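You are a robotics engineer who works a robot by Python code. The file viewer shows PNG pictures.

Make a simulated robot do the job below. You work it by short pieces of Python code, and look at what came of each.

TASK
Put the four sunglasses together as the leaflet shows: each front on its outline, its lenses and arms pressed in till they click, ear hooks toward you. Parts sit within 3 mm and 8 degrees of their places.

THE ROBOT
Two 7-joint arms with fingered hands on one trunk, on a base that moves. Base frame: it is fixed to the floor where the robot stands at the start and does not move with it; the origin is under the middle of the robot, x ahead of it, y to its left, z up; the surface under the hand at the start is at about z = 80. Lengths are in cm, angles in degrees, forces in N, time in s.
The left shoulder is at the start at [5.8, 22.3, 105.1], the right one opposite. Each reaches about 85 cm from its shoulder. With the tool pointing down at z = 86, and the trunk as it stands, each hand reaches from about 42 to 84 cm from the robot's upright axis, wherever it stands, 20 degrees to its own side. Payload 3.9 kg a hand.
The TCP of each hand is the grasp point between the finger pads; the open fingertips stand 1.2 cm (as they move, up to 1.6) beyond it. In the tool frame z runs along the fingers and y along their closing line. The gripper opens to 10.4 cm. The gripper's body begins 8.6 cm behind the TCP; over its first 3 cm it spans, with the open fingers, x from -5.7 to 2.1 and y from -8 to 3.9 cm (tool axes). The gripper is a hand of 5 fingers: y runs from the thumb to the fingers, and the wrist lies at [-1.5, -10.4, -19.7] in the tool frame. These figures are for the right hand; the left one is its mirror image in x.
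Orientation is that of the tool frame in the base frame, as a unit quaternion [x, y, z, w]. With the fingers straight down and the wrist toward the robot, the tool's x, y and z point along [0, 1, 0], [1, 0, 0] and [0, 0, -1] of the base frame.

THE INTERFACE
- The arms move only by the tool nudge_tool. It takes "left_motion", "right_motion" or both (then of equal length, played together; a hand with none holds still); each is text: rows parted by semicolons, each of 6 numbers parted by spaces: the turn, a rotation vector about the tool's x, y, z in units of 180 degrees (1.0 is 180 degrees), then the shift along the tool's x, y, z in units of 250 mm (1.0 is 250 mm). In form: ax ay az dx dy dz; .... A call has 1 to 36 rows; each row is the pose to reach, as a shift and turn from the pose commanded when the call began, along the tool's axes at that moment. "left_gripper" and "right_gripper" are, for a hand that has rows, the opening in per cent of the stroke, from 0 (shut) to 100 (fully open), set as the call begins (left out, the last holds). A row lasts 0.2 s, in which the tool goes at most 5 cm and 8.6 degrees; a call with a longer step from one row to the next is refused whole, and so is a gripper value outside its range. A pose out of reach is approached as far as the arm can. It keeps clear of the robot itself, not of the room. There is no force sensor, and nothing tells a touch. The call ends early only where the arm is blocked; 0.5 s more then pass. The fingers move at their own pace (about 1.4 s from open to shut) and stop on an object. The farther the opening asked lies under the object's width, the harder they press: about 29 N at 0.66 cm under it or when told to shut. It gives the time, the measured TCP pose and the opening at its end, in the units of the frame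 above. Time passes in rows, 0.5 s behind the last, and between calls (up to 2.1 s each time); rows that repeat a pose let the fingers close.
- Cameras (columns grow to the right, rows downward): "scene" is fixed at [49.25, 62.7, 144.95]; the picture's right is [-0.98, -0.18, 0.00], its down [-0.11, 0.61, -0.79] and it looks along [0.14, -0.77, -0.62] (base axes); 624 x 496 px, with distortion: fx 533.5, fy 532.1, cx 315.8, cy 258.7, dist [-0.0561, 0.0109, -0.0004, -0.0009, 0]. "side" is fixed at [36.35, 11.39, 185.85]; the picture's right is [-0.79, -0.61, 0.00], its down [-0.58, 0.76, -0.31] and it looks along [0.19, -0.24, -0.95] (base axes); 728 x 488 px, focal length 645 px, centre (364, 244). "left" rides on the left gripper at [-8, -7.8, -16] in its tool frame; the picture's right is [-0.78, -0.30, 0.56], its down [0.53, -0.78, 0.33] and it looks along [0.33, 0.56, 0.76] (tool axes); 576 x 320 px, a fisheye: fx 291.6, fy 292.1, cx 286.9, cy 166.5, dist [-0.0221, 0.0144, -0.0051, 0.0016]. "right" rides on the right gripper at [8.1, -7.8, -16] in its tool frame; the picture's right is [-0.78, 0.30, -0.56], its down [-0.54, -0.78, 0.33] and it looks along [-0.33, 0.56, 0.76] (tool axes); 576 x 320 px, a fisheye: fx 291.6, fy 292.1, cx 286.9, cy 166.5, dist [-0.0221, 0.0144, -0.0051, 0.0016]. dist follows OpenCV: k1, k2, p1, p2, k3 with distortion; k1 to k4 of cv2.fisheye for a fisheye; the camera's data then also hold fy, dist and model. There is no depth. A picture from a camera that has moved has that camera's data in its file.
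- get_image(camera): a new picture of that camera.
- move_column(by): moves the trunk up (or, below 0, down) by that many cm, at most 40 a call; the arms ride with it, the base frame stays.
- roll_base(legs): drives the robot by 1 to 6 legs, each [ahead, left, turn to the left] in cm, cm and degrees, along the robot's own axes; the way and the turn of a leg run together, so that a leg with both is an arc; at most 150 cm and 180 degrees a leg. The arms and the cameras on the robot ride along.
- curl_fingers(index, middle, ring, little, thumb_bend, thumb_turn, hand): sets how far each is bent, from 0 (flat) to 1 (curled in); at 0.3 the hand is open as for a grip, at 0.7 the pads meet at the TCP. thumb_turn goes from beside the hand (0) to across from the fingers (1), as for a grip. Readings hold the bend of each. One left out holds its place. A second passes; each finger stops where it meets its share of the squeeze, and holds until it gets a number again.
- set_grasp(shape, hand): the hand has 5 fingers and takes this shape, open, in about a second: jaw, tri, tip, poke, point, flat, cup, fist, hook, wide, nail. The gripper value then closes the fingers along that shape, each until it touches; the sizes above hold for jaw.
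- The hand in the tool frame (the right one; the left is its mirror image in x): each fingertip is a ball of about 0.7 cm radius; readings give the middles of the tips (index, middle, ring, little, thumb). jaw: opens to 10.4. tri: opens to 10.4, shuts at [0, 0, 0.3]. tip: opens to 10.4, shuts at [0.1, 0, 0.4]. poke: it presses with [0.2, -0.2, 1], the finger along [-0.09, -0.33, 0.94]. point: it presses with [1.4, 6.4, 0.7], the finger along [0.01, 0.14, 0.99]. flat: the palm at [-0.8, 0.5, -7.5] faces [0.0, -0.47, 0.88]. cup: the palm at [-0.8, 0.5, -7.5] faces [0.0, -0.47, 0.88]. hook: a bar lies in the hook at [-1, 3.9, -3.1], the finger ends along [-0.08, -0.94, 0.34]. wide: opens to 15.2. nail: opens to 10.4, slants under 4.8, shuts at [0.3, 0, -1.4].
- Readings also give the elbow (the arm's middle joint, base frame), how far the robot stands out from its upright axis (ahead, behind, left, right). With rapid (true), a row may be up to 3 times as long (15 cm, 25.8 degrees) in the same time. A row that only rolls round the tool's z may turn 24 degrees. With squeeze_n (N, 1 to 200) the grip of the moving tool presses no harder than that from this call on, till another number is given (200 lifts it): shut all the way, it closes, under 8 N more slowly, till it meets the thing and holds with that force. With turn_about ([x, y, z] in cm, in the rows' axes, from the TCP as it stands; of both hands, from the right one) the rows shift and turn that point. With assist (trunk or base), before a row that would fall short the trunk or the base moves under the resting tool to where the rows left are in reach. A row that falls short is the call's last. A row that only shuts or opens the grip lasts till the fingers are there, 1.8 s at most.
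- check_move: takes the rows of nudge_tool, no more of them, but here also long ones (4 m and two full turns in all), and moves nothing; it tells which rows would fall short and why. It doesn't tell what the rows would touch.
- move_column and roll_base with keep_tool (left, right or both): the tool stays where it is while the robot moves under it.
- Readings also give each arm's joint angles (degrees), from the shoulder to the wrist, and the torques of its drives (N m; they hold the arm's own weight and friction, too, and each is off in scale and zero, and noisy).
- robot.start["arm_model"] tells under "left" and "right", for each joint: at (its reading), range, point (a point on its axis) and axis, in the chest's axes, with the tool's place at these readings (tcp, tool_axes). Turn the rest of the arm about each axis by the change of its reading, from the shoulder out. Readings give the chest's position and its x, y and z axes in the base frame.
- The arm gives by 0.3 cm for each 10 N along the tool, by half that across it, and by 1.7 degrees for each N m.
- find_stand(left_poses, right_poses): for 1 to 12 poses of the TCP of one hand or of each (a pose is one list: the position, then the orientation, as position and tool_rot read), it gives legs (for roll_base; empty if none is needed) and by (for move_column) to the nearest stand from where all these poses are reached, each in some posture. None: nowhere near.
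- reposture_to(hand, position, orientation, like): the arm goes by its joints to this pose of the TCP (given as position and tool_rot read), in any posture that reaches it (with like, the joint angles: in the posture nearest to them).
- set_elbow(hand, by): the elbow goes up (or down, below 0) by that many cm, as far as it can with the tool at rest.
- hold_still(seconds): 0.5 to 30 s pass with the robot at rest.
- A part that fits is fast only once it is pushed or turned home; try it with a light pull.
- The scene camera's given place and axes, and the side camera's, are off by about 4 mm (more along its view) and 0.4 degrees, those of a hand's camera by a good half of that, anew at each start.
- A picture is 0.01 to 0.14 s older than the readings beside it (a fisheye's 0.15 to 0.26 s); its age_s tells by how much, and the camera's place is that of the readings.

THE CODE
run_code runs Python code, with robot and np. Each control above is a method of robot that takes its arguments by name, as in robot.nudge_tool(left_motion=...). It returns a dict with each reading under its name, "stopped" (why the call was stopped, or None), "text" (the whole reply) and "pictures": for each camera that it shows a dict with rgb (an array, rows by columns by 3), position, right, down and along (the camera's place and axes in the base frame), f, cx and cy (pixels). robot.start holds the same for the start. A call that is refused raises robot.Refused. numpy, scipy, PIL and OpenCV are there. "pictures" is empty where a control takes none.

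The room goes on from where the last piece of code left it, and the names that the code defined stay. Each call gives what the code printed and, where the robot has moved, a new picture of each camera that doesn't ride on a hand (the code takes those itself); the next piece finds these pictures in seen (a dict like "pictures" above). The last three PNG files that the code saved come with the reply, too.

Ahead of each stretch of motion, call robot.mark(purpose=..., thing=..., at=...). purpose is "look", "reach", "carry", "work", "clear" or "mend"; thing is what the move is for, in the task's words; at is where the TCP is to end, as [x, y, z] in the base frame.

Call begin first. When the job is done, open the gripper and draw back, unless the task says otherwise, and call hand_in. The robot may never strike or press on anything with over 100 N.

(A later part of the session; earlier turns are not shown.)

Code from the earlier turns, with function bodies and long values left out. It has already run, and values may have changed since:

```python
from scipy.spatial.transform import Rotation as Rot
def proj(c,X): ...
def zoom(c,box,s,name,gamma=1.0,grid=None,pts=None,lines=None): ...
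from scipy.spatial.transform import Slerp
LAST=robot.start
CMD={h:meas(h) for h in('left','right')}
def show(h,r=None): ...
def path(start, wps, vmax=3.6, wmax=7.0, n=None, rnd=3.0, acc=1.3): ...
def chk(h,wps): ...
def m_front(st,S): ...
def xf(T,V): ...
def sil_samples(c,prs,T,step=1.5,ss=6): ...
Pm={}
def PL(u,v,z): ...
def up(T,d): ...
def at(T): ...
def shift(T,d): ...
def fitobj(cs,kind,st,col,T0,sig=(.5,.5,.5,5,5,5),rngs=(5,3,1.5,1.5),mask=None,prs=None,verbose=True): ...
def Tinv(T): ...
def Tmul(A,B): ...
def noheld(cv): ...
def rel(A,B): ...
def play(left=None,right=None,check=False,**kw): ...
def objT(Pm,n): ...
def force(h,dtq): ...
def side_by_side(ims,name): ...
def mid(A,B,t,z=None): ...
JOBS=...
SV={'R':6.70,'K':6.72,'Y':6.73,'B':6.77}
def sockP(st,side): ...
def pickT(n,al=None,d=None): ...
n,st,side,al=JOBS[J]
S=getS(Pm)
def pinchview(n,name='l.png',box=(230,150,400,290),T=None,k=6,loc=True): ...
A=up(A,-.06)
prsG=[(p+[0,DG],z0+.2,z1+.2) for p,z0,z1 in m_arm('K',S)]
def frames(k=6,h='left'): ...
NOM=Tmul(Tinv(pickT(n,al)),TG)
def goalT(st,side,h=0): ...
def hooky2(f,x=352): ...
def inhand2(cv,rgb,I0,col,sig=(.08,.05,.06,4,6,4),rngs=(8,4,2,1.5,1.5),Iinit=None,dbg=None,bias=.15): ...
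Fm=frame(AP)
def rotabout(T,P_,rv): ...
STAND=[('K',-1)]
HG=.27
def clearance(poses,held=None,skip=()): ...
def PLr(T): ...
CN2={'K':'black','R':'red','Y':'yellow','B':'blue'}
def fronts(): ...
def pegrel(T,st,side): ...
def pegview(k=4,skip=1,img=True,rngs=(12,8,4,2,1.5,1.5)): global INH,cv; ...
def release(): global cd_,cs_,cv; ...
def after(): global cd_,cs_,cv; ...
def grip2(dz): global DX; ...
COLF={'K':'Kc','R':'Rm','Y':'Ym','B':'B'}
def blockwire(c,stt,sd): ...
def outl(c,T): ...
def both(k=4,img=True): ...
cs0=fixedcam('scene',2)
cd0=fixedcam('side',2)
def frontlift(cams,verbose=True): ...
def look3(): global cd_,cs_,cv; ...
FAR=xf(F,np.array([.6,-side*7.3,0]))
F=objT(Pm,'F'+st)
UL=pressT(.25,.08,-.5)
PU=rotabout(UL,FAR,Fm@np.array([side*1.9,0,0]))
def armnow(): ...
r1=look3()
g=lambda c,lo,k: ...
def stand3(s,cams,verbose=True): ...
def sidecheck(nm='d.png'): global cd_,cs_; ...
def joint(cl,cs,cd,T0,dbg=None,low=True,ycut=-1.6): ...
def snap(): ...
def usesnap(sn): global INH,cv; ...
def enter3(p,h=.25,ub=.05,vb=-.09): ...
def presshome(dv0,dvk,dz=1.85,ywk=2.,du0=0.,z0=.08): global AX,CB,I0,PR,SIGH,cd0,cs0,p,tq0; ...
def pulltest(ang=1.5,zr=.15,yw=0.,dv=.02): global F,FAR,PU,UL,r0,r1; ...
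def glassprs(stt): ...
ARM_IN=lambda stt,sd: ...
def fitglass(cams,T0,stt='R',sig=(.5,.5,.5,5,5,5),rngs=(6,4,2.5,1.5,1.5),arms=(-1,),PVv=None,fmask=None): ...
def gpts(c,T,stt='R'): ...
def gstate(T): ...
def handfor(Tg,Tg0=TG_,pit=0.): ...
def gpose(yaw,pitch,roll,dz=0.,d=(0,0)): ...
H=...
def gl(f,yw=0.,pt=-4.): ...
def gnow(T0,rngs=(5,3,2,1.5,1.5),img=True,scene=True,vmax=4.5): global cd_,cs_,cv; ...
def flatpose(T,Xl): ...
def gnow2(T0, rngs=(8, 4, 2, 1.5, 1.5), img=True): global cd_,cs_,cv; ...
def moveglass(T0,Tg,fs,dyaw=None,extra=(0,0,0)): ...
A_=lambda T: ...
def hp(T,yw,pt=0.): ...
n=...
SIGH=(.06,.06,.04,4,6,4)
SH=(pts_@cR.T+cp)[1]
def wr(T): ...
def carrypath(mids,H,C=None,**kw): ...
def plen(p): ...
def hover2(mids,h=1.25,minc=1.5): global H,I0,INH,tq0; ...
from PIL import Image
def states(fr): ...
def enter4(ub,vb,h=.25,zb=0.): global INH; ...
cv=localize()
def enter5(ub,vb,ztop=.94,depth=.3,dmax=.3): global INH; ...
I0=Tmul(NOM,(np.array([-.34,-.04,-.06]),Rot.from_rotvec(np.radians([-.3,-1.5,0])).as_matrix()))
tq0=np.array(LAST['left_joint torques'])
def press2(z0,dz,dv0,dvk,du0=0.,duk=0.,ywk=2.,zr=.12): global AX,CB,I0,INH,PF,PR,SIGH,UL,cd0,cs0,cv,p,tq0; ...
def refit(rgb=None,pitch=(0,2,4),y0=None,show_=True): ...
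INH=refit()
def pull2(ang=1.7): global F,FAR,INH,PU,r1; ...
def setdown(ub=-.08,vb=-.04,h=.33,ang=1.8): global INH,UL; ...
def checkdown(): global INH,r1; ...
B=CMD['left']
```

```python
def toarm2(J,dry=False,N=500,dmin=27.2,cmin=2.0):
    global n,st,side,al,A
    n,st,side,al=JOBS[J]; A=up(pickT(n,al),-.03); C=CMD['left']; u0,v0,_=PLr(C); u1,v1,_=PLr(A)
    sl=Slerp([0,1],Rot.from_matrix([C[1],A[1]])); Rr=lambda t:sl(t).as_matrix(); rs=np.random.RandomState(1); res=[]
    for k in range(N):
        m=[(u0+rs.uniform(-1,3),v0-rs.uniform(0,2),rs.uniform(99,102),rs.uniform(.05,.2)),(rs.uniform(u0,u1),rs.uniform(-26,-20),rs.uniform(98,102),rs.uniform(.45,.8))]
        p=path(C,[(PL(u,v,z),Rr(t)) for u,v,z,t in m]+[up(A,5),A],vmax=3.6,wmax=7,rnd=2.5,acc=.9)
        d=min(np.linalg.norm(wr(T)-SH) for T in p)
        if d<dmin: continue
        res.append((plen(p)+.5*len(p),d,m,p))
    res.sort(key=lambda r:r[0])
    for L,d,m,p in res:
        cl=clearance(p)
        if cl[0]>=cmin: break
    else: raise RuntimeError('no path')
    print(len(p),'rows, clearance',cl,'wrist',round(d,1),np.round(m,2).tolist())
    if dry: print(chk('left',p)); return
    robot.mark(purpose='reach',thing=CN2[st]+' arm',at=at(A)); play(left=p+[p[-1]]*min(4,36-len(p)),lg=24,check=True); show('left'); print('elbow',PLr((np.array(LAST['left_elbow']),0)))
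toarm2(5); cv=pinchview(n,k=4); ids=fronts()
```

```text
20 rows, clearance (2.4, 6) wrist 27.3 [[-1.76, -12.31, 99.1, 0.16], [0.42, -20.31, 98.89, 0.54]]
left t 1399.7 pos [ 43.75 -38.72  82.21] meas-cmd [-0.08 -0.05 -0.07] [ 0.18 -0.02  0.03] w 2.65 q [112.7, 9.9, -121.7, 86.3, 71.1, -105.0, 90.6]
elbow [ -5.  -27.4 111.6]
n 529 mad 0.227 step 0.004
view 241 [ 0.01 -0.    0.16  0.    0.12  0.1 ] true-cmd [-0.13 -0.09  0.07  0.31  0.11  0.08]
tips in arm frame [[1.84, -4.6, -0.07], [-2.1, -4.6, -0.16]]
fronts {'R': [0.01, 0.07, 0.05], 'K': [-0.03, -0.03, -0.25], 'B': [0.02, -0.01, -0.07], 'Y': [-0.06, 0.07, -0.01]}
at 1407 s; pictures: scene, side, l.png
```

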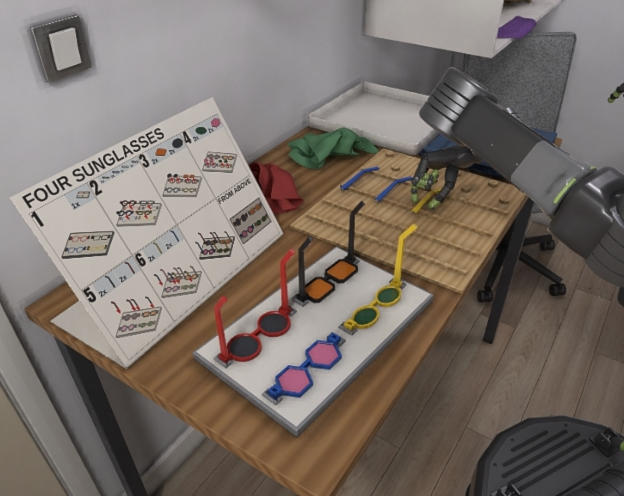

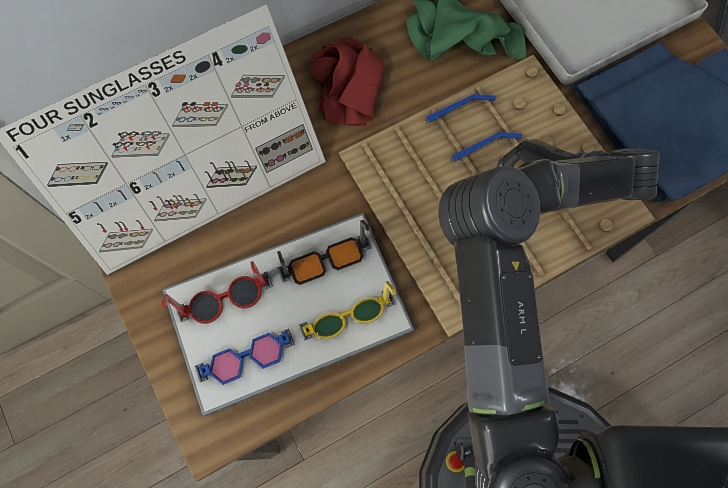

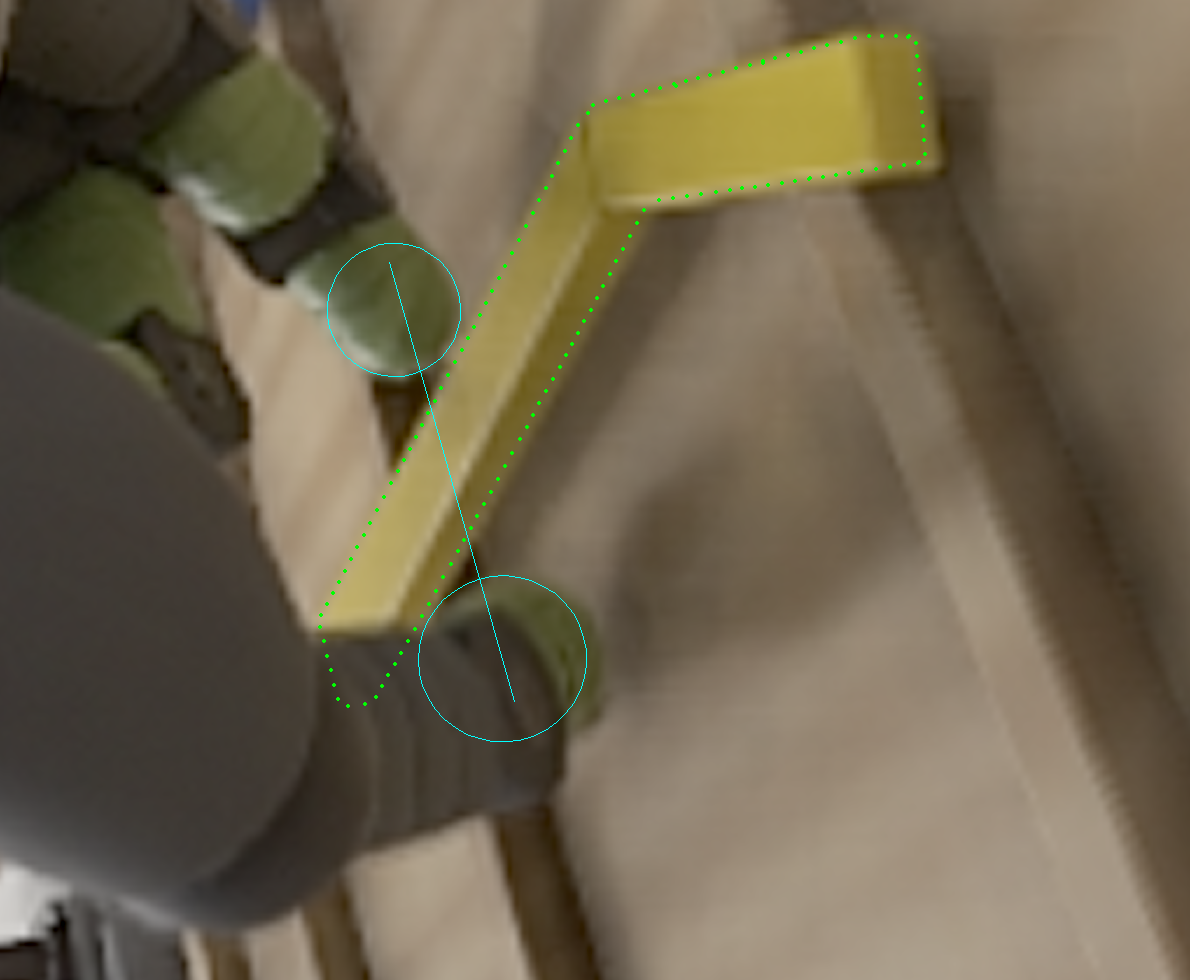

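```python
I=grip2(-.05); SIGH=(.06,.06,.04,4,6,4)
def planhover(h=1.25,N=600,dmin=27.2,cmin=2.0):
    global I0,INH,H
    I0=Tmul(NOM,(np.array([DX,-.04,-.04]),Rot.from_rotvec(np.radians([-.3,-1.5,0])).as_matrix())); INH=I0
    H=shift(Tmul(goalT(st,side,h),Tinv(INH)),[0,.05,.05]); u0,v0,_=PLr(CMD['left']); u1,v1,_=PLr(H); rs=np.random.RandomState(2); res=[]
    for k in range(N):
        m=[(rs.uniform(u1,u0),rs.uniform(-28,-20),rs.uniform(97,104),rs.uniform(.35,.75)),(u1+rs.uniform(-2.5,3),v1+rs.uniform(-6,1),rs.uniform(97,104),rs.uniform(.8,.95))]
        p=carrypath(m,H); d=min(np.linalg.norm(wr(T)-SH) for T in p)
        if d>=dmin: res.append((plen(p)+.5*len(p),d,m,p))
    res.sort(key=lambda r:r[0])
    for L,d,m,p in res:
        cl=clearance(p,INH)
        if cl[0]>=cmin: break
    else: raise RuntimeError('no path')
    print(len(p),'rows, clearance',cl,'wrist',round(d,1),np.round(m,2).tolist()); return p
def carry(p):
    global tq0
    robot.mark(purpose='carry',thing=CN2[st]+' arm',at=at(up(H,-1.25+HG))); play(left=p+[p[-1]]*min(5,36-len(p)),check=True); show('left'); print('elbow',PLr((np.array(LAST['left_elbow']),0))); tq0=np.array(LAST['left_joint torques'])
PP=planhover()
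```

```text
n 357 mad 0.179 step 0.003
view 244 [ 0.07 -0.04  0.11  0.06  0.06  0.07] true-cmd [-0.08 -0.12 -0.03  0.26  0.03  0.1 ]
w 0.8 tips [[0.95, -0.2, -0.12], [-1.17, -0.17, -0.01]]
in hand [-0.15 -0.04 -0.02 -0.1  -0.75 -1.25]
23 rows, clearance (2.5, 14) wrist 27.7 [[0.45, -22.52, 98.64, 0.69], [-4.03, -5.51, 97.78, 0.85]]
at 1414 s; pictures: scene, side, l.png
```

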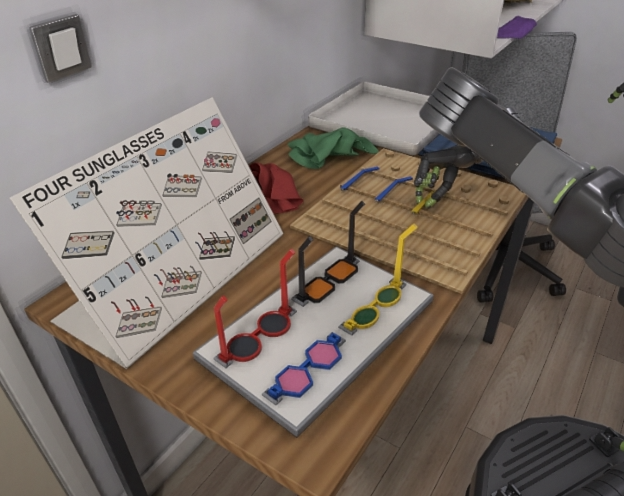

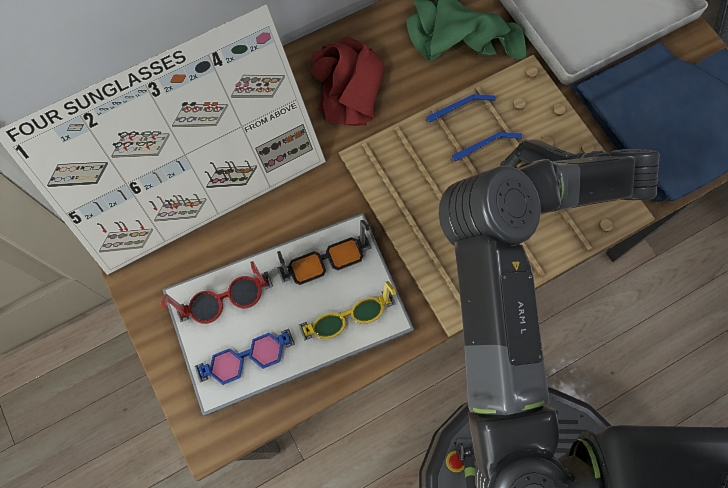

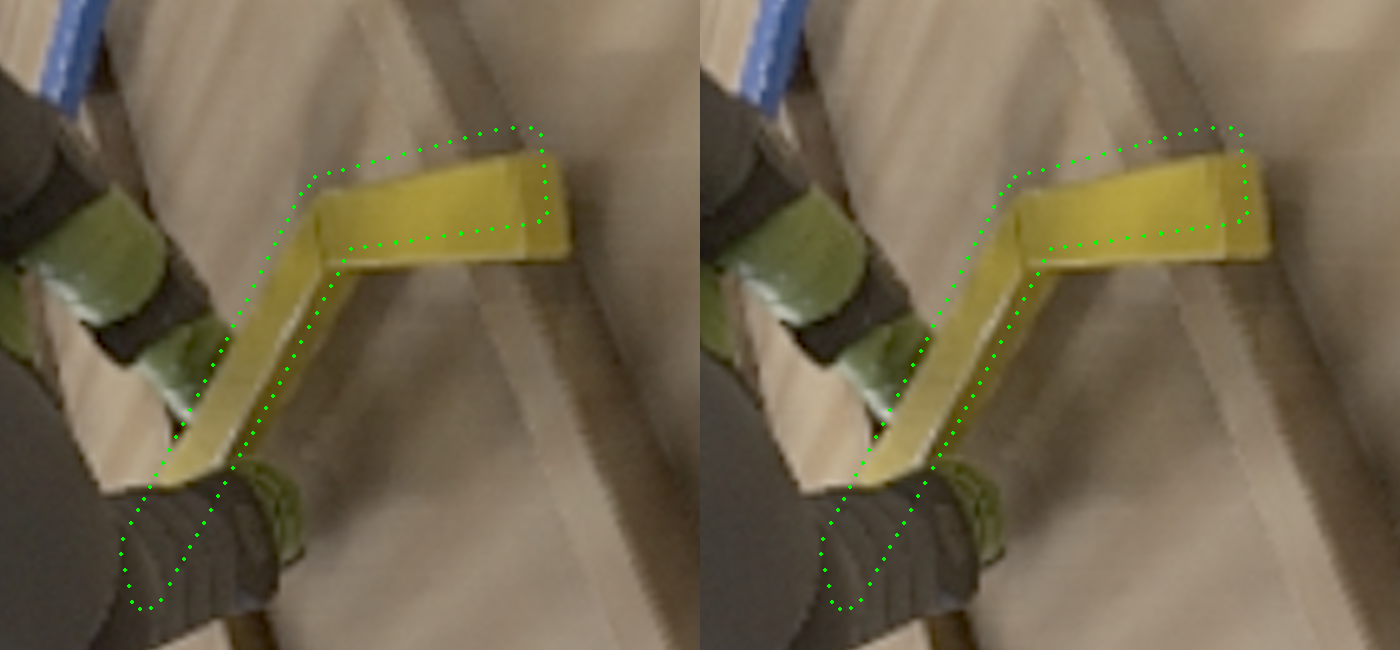

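```python
carry(PP); p=both(6); ss=states(frames(6))
```

```text
left t 1421.1 pos [55.11  1.6  88.67] meas-cmd [-0.03 -0.19 -0.19] [-0.02 -0.14 -0.18] w 0.88 q [144.6, 141.0, -104.1, 111.8, 106.7, -74.7, 16.9]
elbow [-42.7   8.4  87.3]
n 408 mad 0.157 step 0.001
view 245 [ 0.07  0.06 -0.06  0.11 -0.02  0.01] true-cmd [ 0.03 -0.11 -0.21  0.09 -0.16 -0.1 ]
hook [166.6, 166.6, 166.6, 166.6, 166.5, 166.6] inh [-0.11 -0.06 -0.04  0.41 -0.85 -0.02] PEG u,v / shoulder z [0.11 0.04 1.12] tilt [ 0.86  0.75 -0.12] F [-0. -0. -0.]
new [0.04 0.09 1.1 ] [1.14 1.73 0.36] front [-0.01  0.   -0.  ]
166.6 6 inh [-0.1  -0.07 -0.03  0.43 -0.79 -0.06] left [0.12 0.04 1.12] [ 0.88  0.81 -0.16] new [0.05 0.09 1.1 ] [1.14 1.73 0.35] 0.24
at 1430 s; pictures: scene, side, l.png
```

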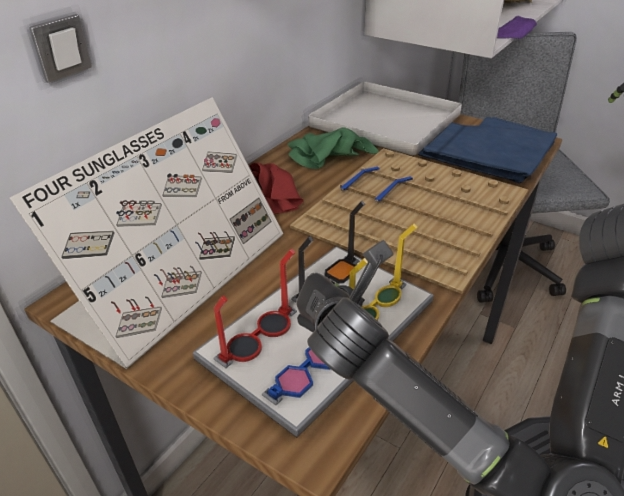

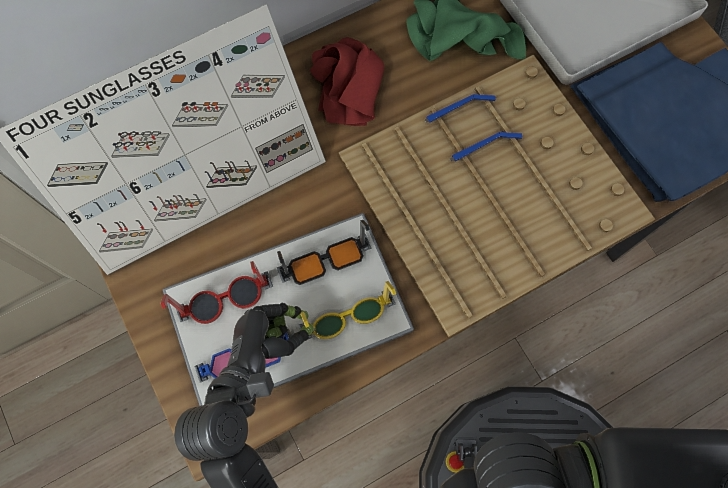

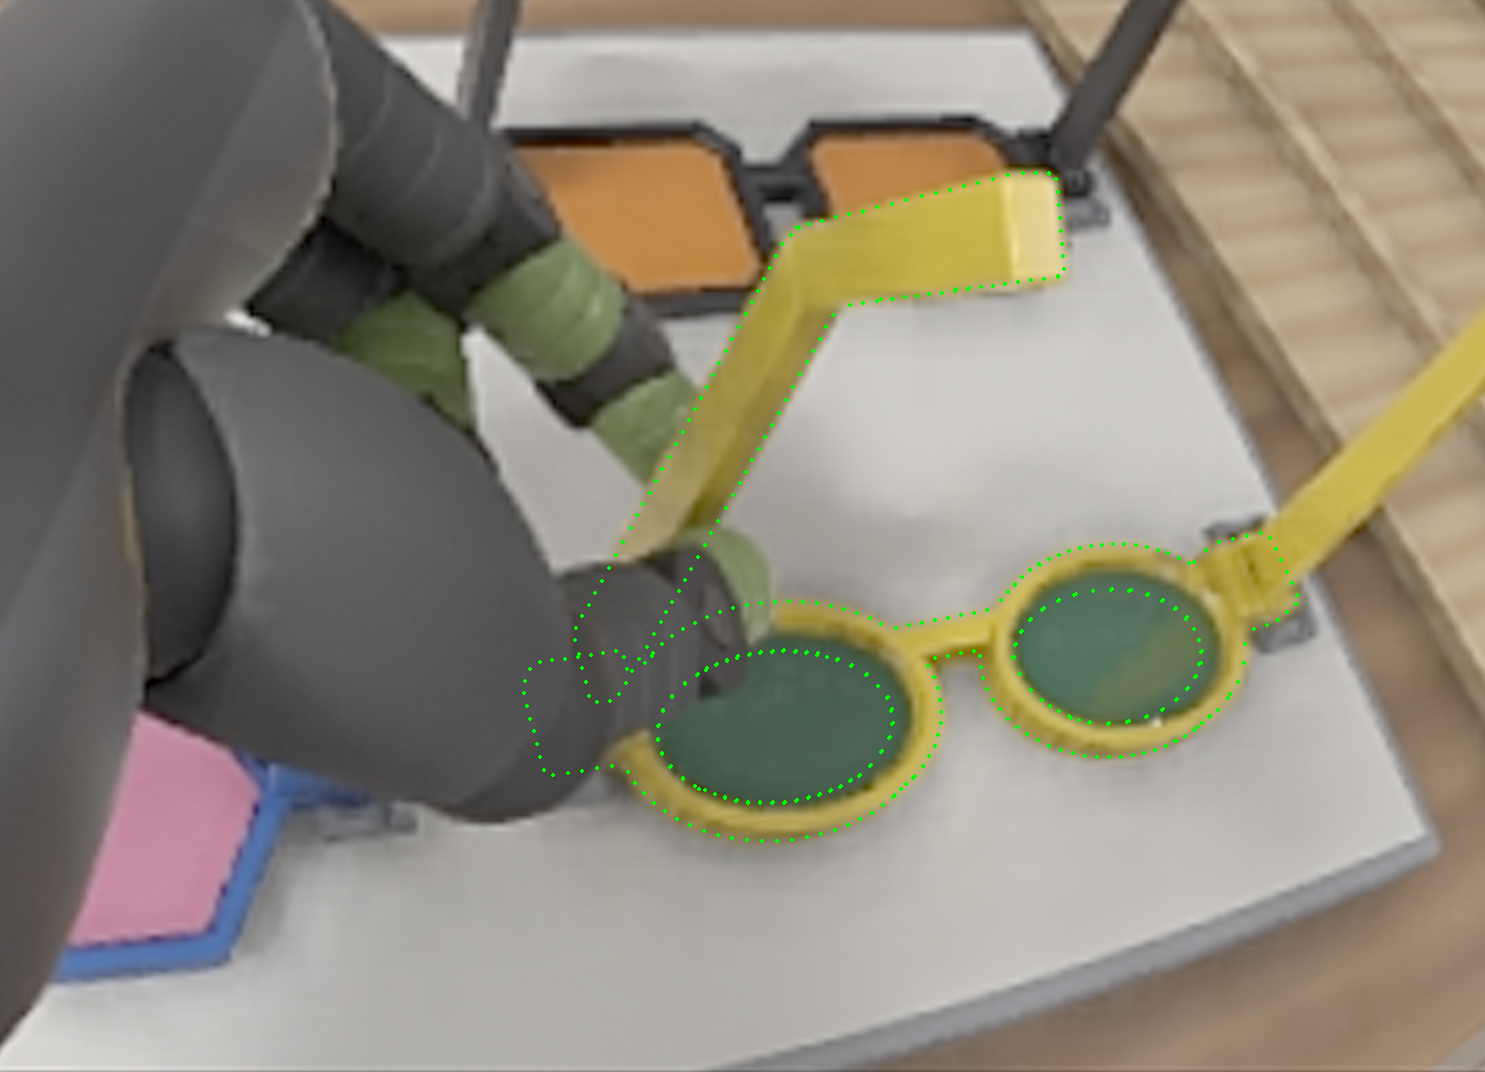

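```python
sn=snap(); Tj=joint(*sn,dbg='s.png',low=False); print(SV)
c=sn[2]; q=proj(c,sockP(st,side)[None])[0]; x,y=int(q[0]),int(q[1]); a=zoom(c,(x-18,y-22,x+18,y+14),18,None,.7,lines=blockwire(c,st,side)+outl(c,Tj)); b=zoom(c,(x-18,y-22,x+18,y+14),18,None,.7); side_by_side([a,b],'l.png')
```

```text
hook [168.3 168.3 168.3] left only [ 0.11 -0.03  1.16] [ 0.58 -0.05 -0.67]
joint [-0.    0.13  1.12] [1.07 1.64 0.18] {'lx': 0.06, 'ly': 0.02, 'lz': -0.11, 'sx': -0.16, 'sy': -0.04, 'dx': -0.08, 'dy': -0.02, 'bs': -0.13, 'bd': 0.45, 'bl': 0.22} [194, 198, 135] [0.26, 0.15, 0.09]
{'R': 6.72, 'K': 6.72, 'Y': 6.73, 'B': 6.77}
at 1435 s; pictures: s.png, l.png
```

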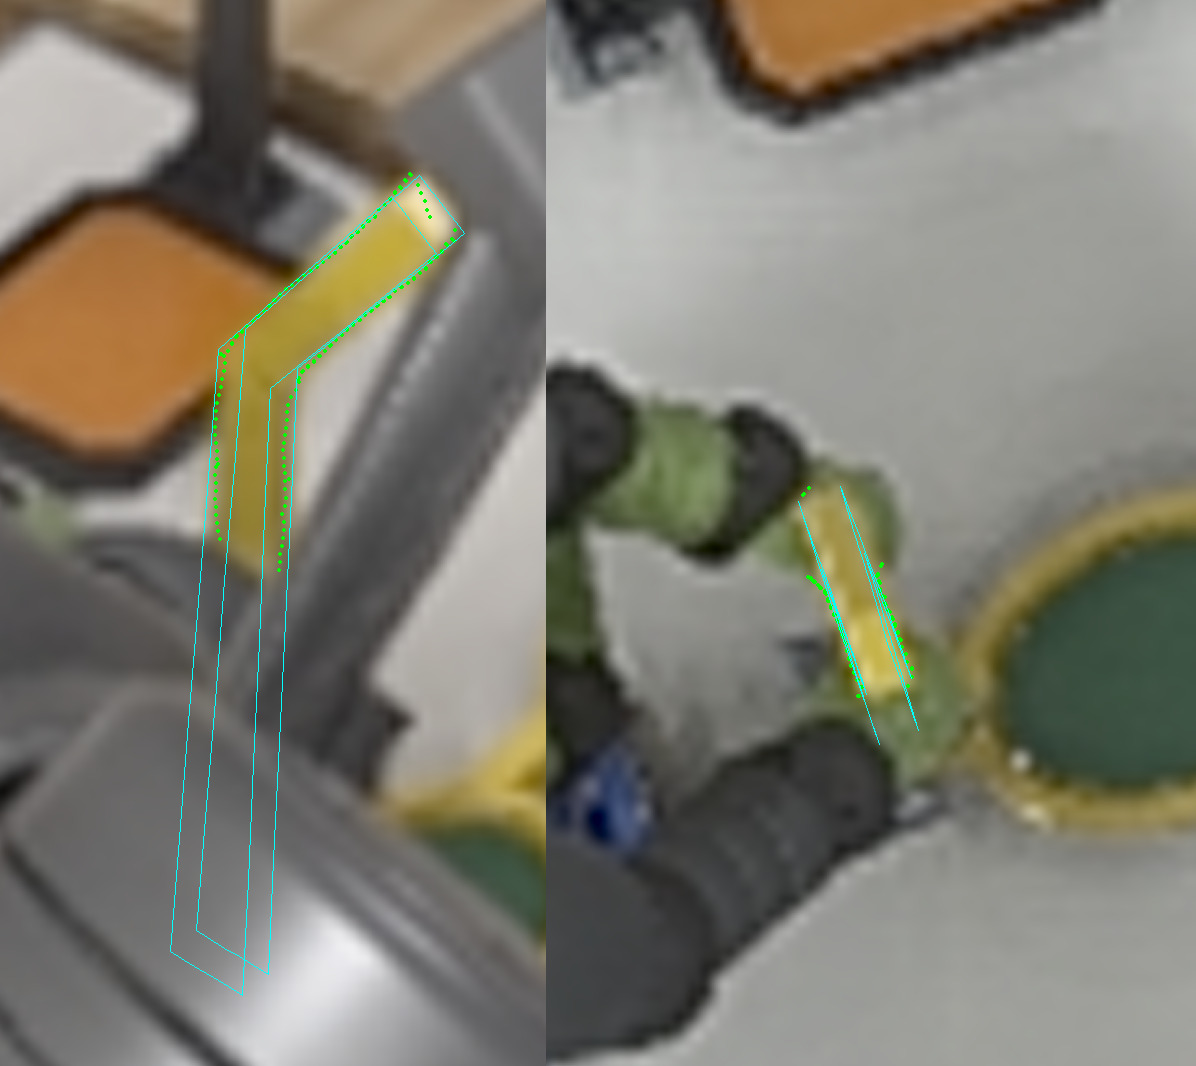

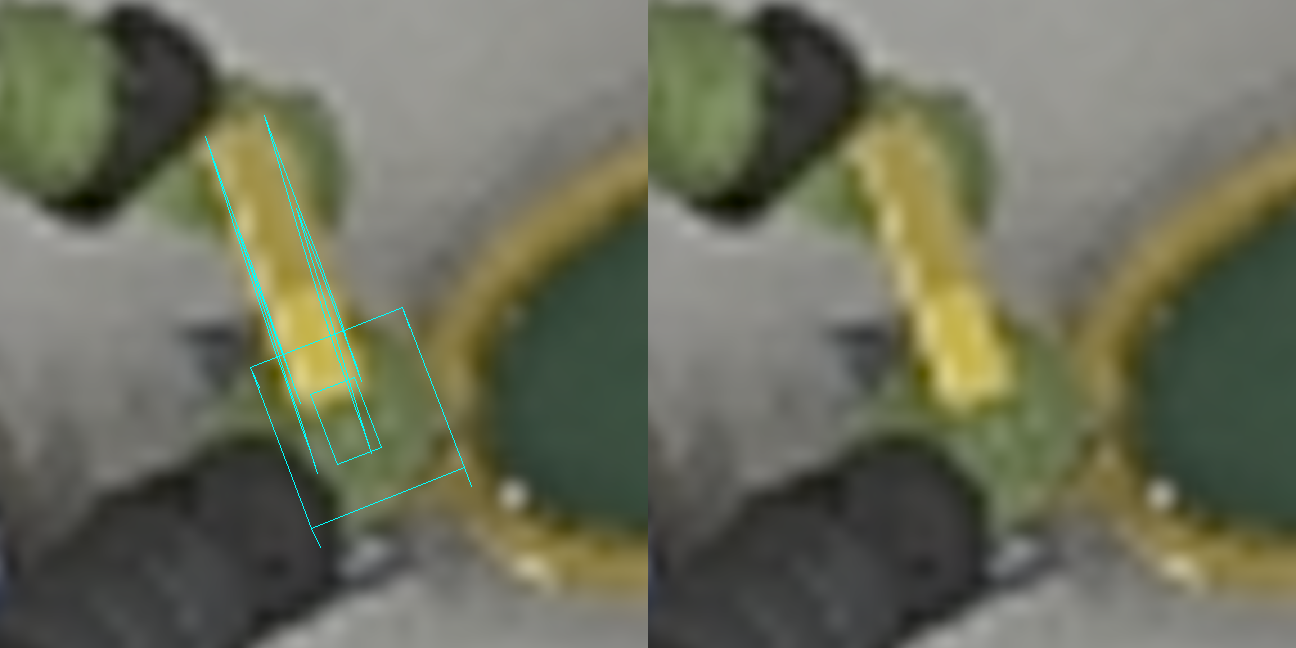

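```python
INH=Tmul(Tinv(cv['pose']),sn[3]); tq0=np.array(LAST['left_joint torques'])
if enter5(.07,-.08,depth=.38): p=pegview(3)
```

```text
hook 168.3 0 peg [ 0.11 -0.02  1.16] shift -0.04 -0.06
left t 1439.3 pos [55.16  1.56 88.15] meas-cmd [ 0.09 -0.2  -0.11] [-0.02 -0.14 -0.18] w 0.79 q [144.6, 141.5, -104.9, 111.9, 106.4, -74.2, 16.3]
n 440 mad 0.16 step 0.001
view 246 [-0.06 -0.01 -0.07  0.04  0.   -0.02] true-cmd [ 0.02 -0.15 -0.15  0.1  -0.19 -0.12]
hook [166.7, 172.7, 172.7] inh [-0.16 -0.09 -0.06  0.81 -0.03 -1.86] PEG u,v / shoulder z [ 0.19 -0.04  0.61] tilt [ 1.26  1.59 -1.98] F [-1.2  0.3  0.7]
at 1442 s; pictures: scene, side, l.png
```

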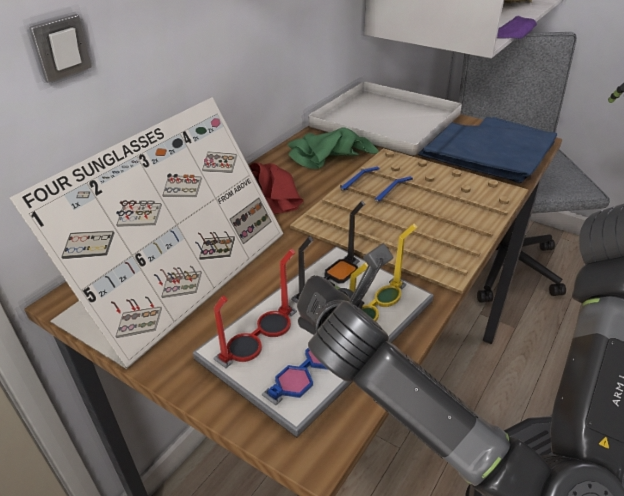

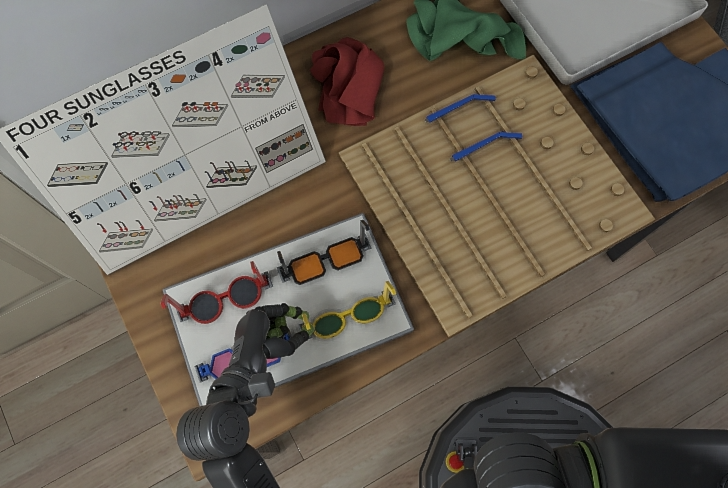

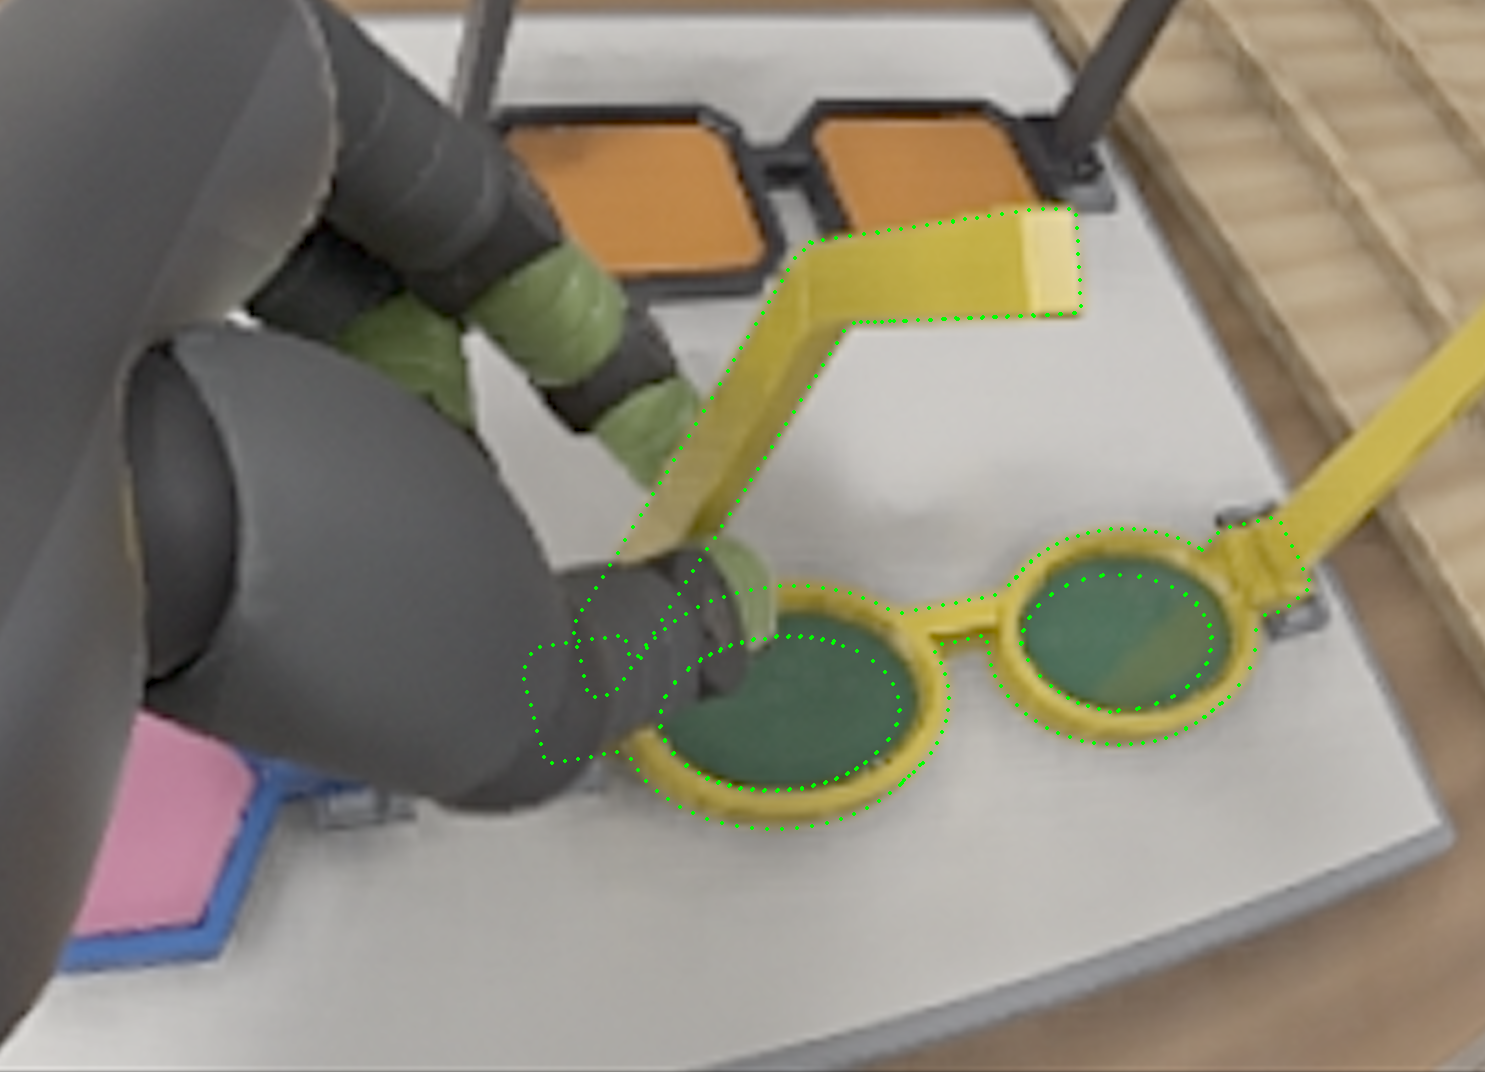

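```python
press2(.26,1.45,.04,.18,.03,.1); INH=refit(); print('tips',np.round((np.array(LAST['left_fingertips'])[[0,4]]-INH[0])@INH[1],2).tolist())
```

```text
left t 1447.8 pos [55.22  1.81 87.48] meas-cmd [-0.06 -0.08  0.93] [-0.76 -0.52 -0.13] w 0.57 q [141.2, 142.7, -106.1, 112.5, 106.9, -68.6, 15.6]
press force [ 1.7 -0.6 20.2]
left t 1450.1 pos [55.14  1.72 87.83] meas-cmd [ 0.01 -0.08 -0.05] [-0.23 -0.09  0.02] w 0.66 q [140.9, 141.0, -105.5, 111.5, 108.7, -70.6, 14.6]
n 451 mad 0.24 step 0.001
view 247 [ 0.01 -0.01 -0.06  0.05 -0.09 -0.06] true-cmd [ 0.04 -0.12 -0.15 -0.17 -0.24 -0.02]
hook [163.2, 163.3, 163.3] inh [-0.12 -0.18 -0.07 -0.92 -2.75  0.6 ] PEG u,v / shoulder z [ 0.07 -0.12  0.31] tilt [-0.64 -1.23  0.32] F [ 1.7 -1.1 -0. ]
tips [[1.01, 0.04, -0.09], [-1.02, 0.0, 0.04]]
0 inh [-0.12 -0.18 -0.06 -0.92 -2.75  0.6 ] [ 0.06 -0.12  0.31] [-0.64 -1.23  0.32] new [-0.06  0.    0.41] [-0.36  0.62  0.55] 0.31 188
2 inh [-0.12 -0.18 -0.06 -0.91 -2.75  0.61] [ 0.06 -0.12  0.31] [-0.63 -1.22  0.33] new [-0.06  0.    0.41] [-0.36  0.62  0.55] 0.31 188
4 inh [-0.12 -0.18 -0.06 -0.9  -2.72  0.61] [ 0.06 -0.12  0.31] [-0.61 -1.2   0.33] new [-0.06  0.    0.41] [-0.36  0.62  0.55] 0.31 188
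tips [[1.01, 0.04, -0.09], [-1.02, 0.01, 0.04]]
at 1456 s; pictures: scene, side, s.png, l.png
```

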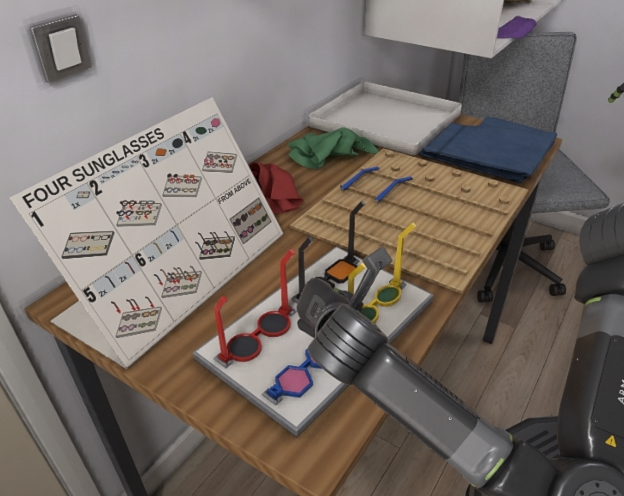

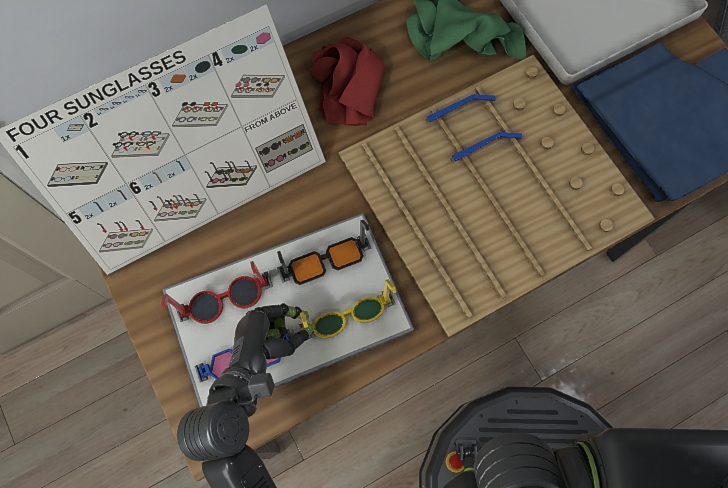

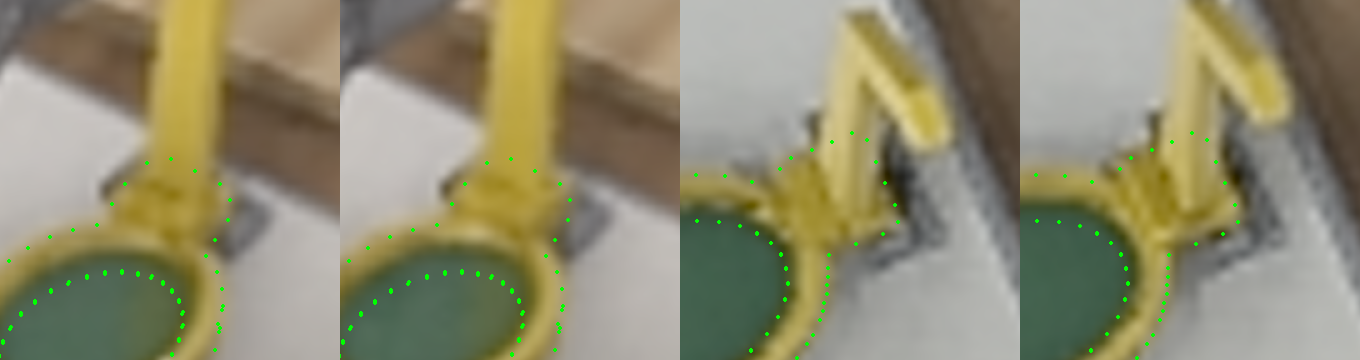

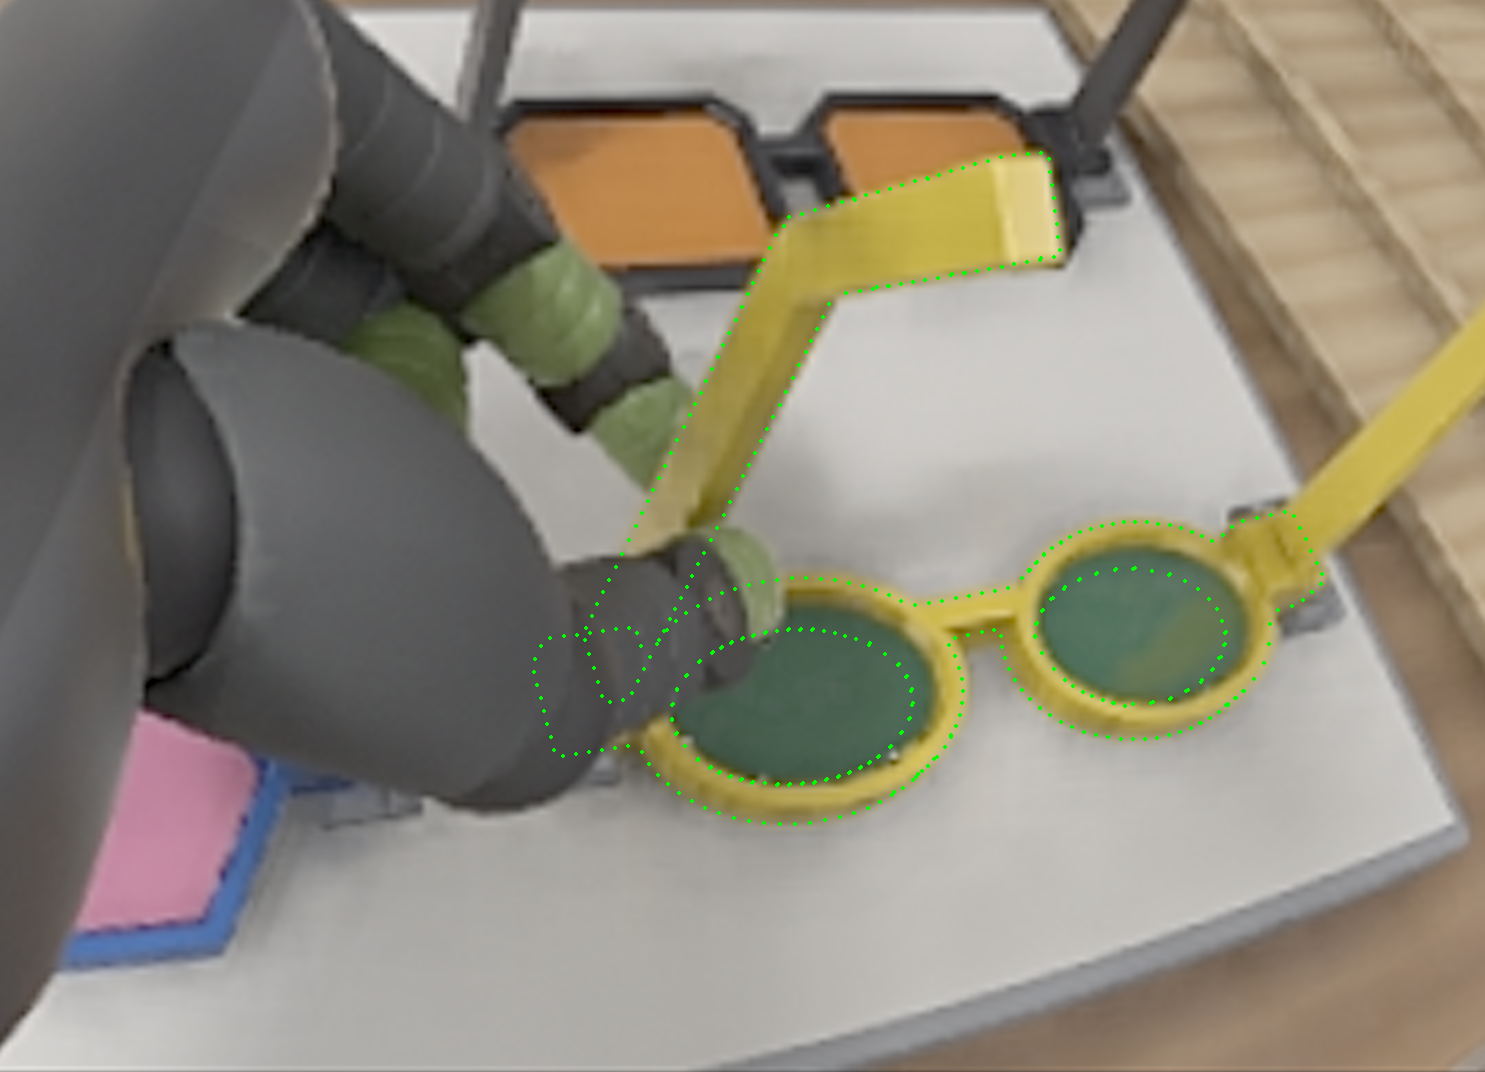

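```python
pull2(1.5)
```

```text
left t 1457.6 pos [54.98  1.47 88.16] meas-cmd [-0.06 -0.19 -0.09] [-0.01 -0.16  0.04] w 0.67 q [139.9, 140.6, -104.3, 112.9, 107.8, -70.6, 15.6]
n 227 mad 0.14 step 0.001
view 248 [ 0.    0.08 -0.    0.03 -0.02 -0.01] true-cmd [-0.04  0.   -0.06 -0.07 -0.18  0.13]
-3 inh [-0.12 -0.18 -0.12 -0.73 -4.45  1.62] [-0.17 -0.12  0.77] [ 1.12 -3.11  1.39] new [-0.28  0.06  0.87] [ 1.76 -0.12  1.53] 0.34 193
0 inh [-0.12 -0.18 -0.11 -0.71 -4.43  1.63] [-0.17 -0.12  0.77] [ 1.14 -3.09  1.4 ] new [-0.28  0.06  0.87] [ 1.76 -0.11  1.53] 0.34 192
3 inh [-0.12 -0.18 -0.11 -0.69 -4.39  1.64] [-0.17 -0.12  0.77] [ 1.16 -3.06  1.4 ] new [-0.28  0.06  0.87] [ 1.76 -0.1   1.53] 0.34 192
F [ 2.5 -3.3 -0.5]
tips [[1.02, 0.01, -0.07], [-0.98, -0.05, 0.03]]
rest other arm [-0.09 -0.09  0.08 -0.34  1.96  0.96]
pull other arm [-0.01 -0.05  0.01  1.76  2.32  2.57]
at 1463 s; pictures: scene, side, l.png, s.png
```

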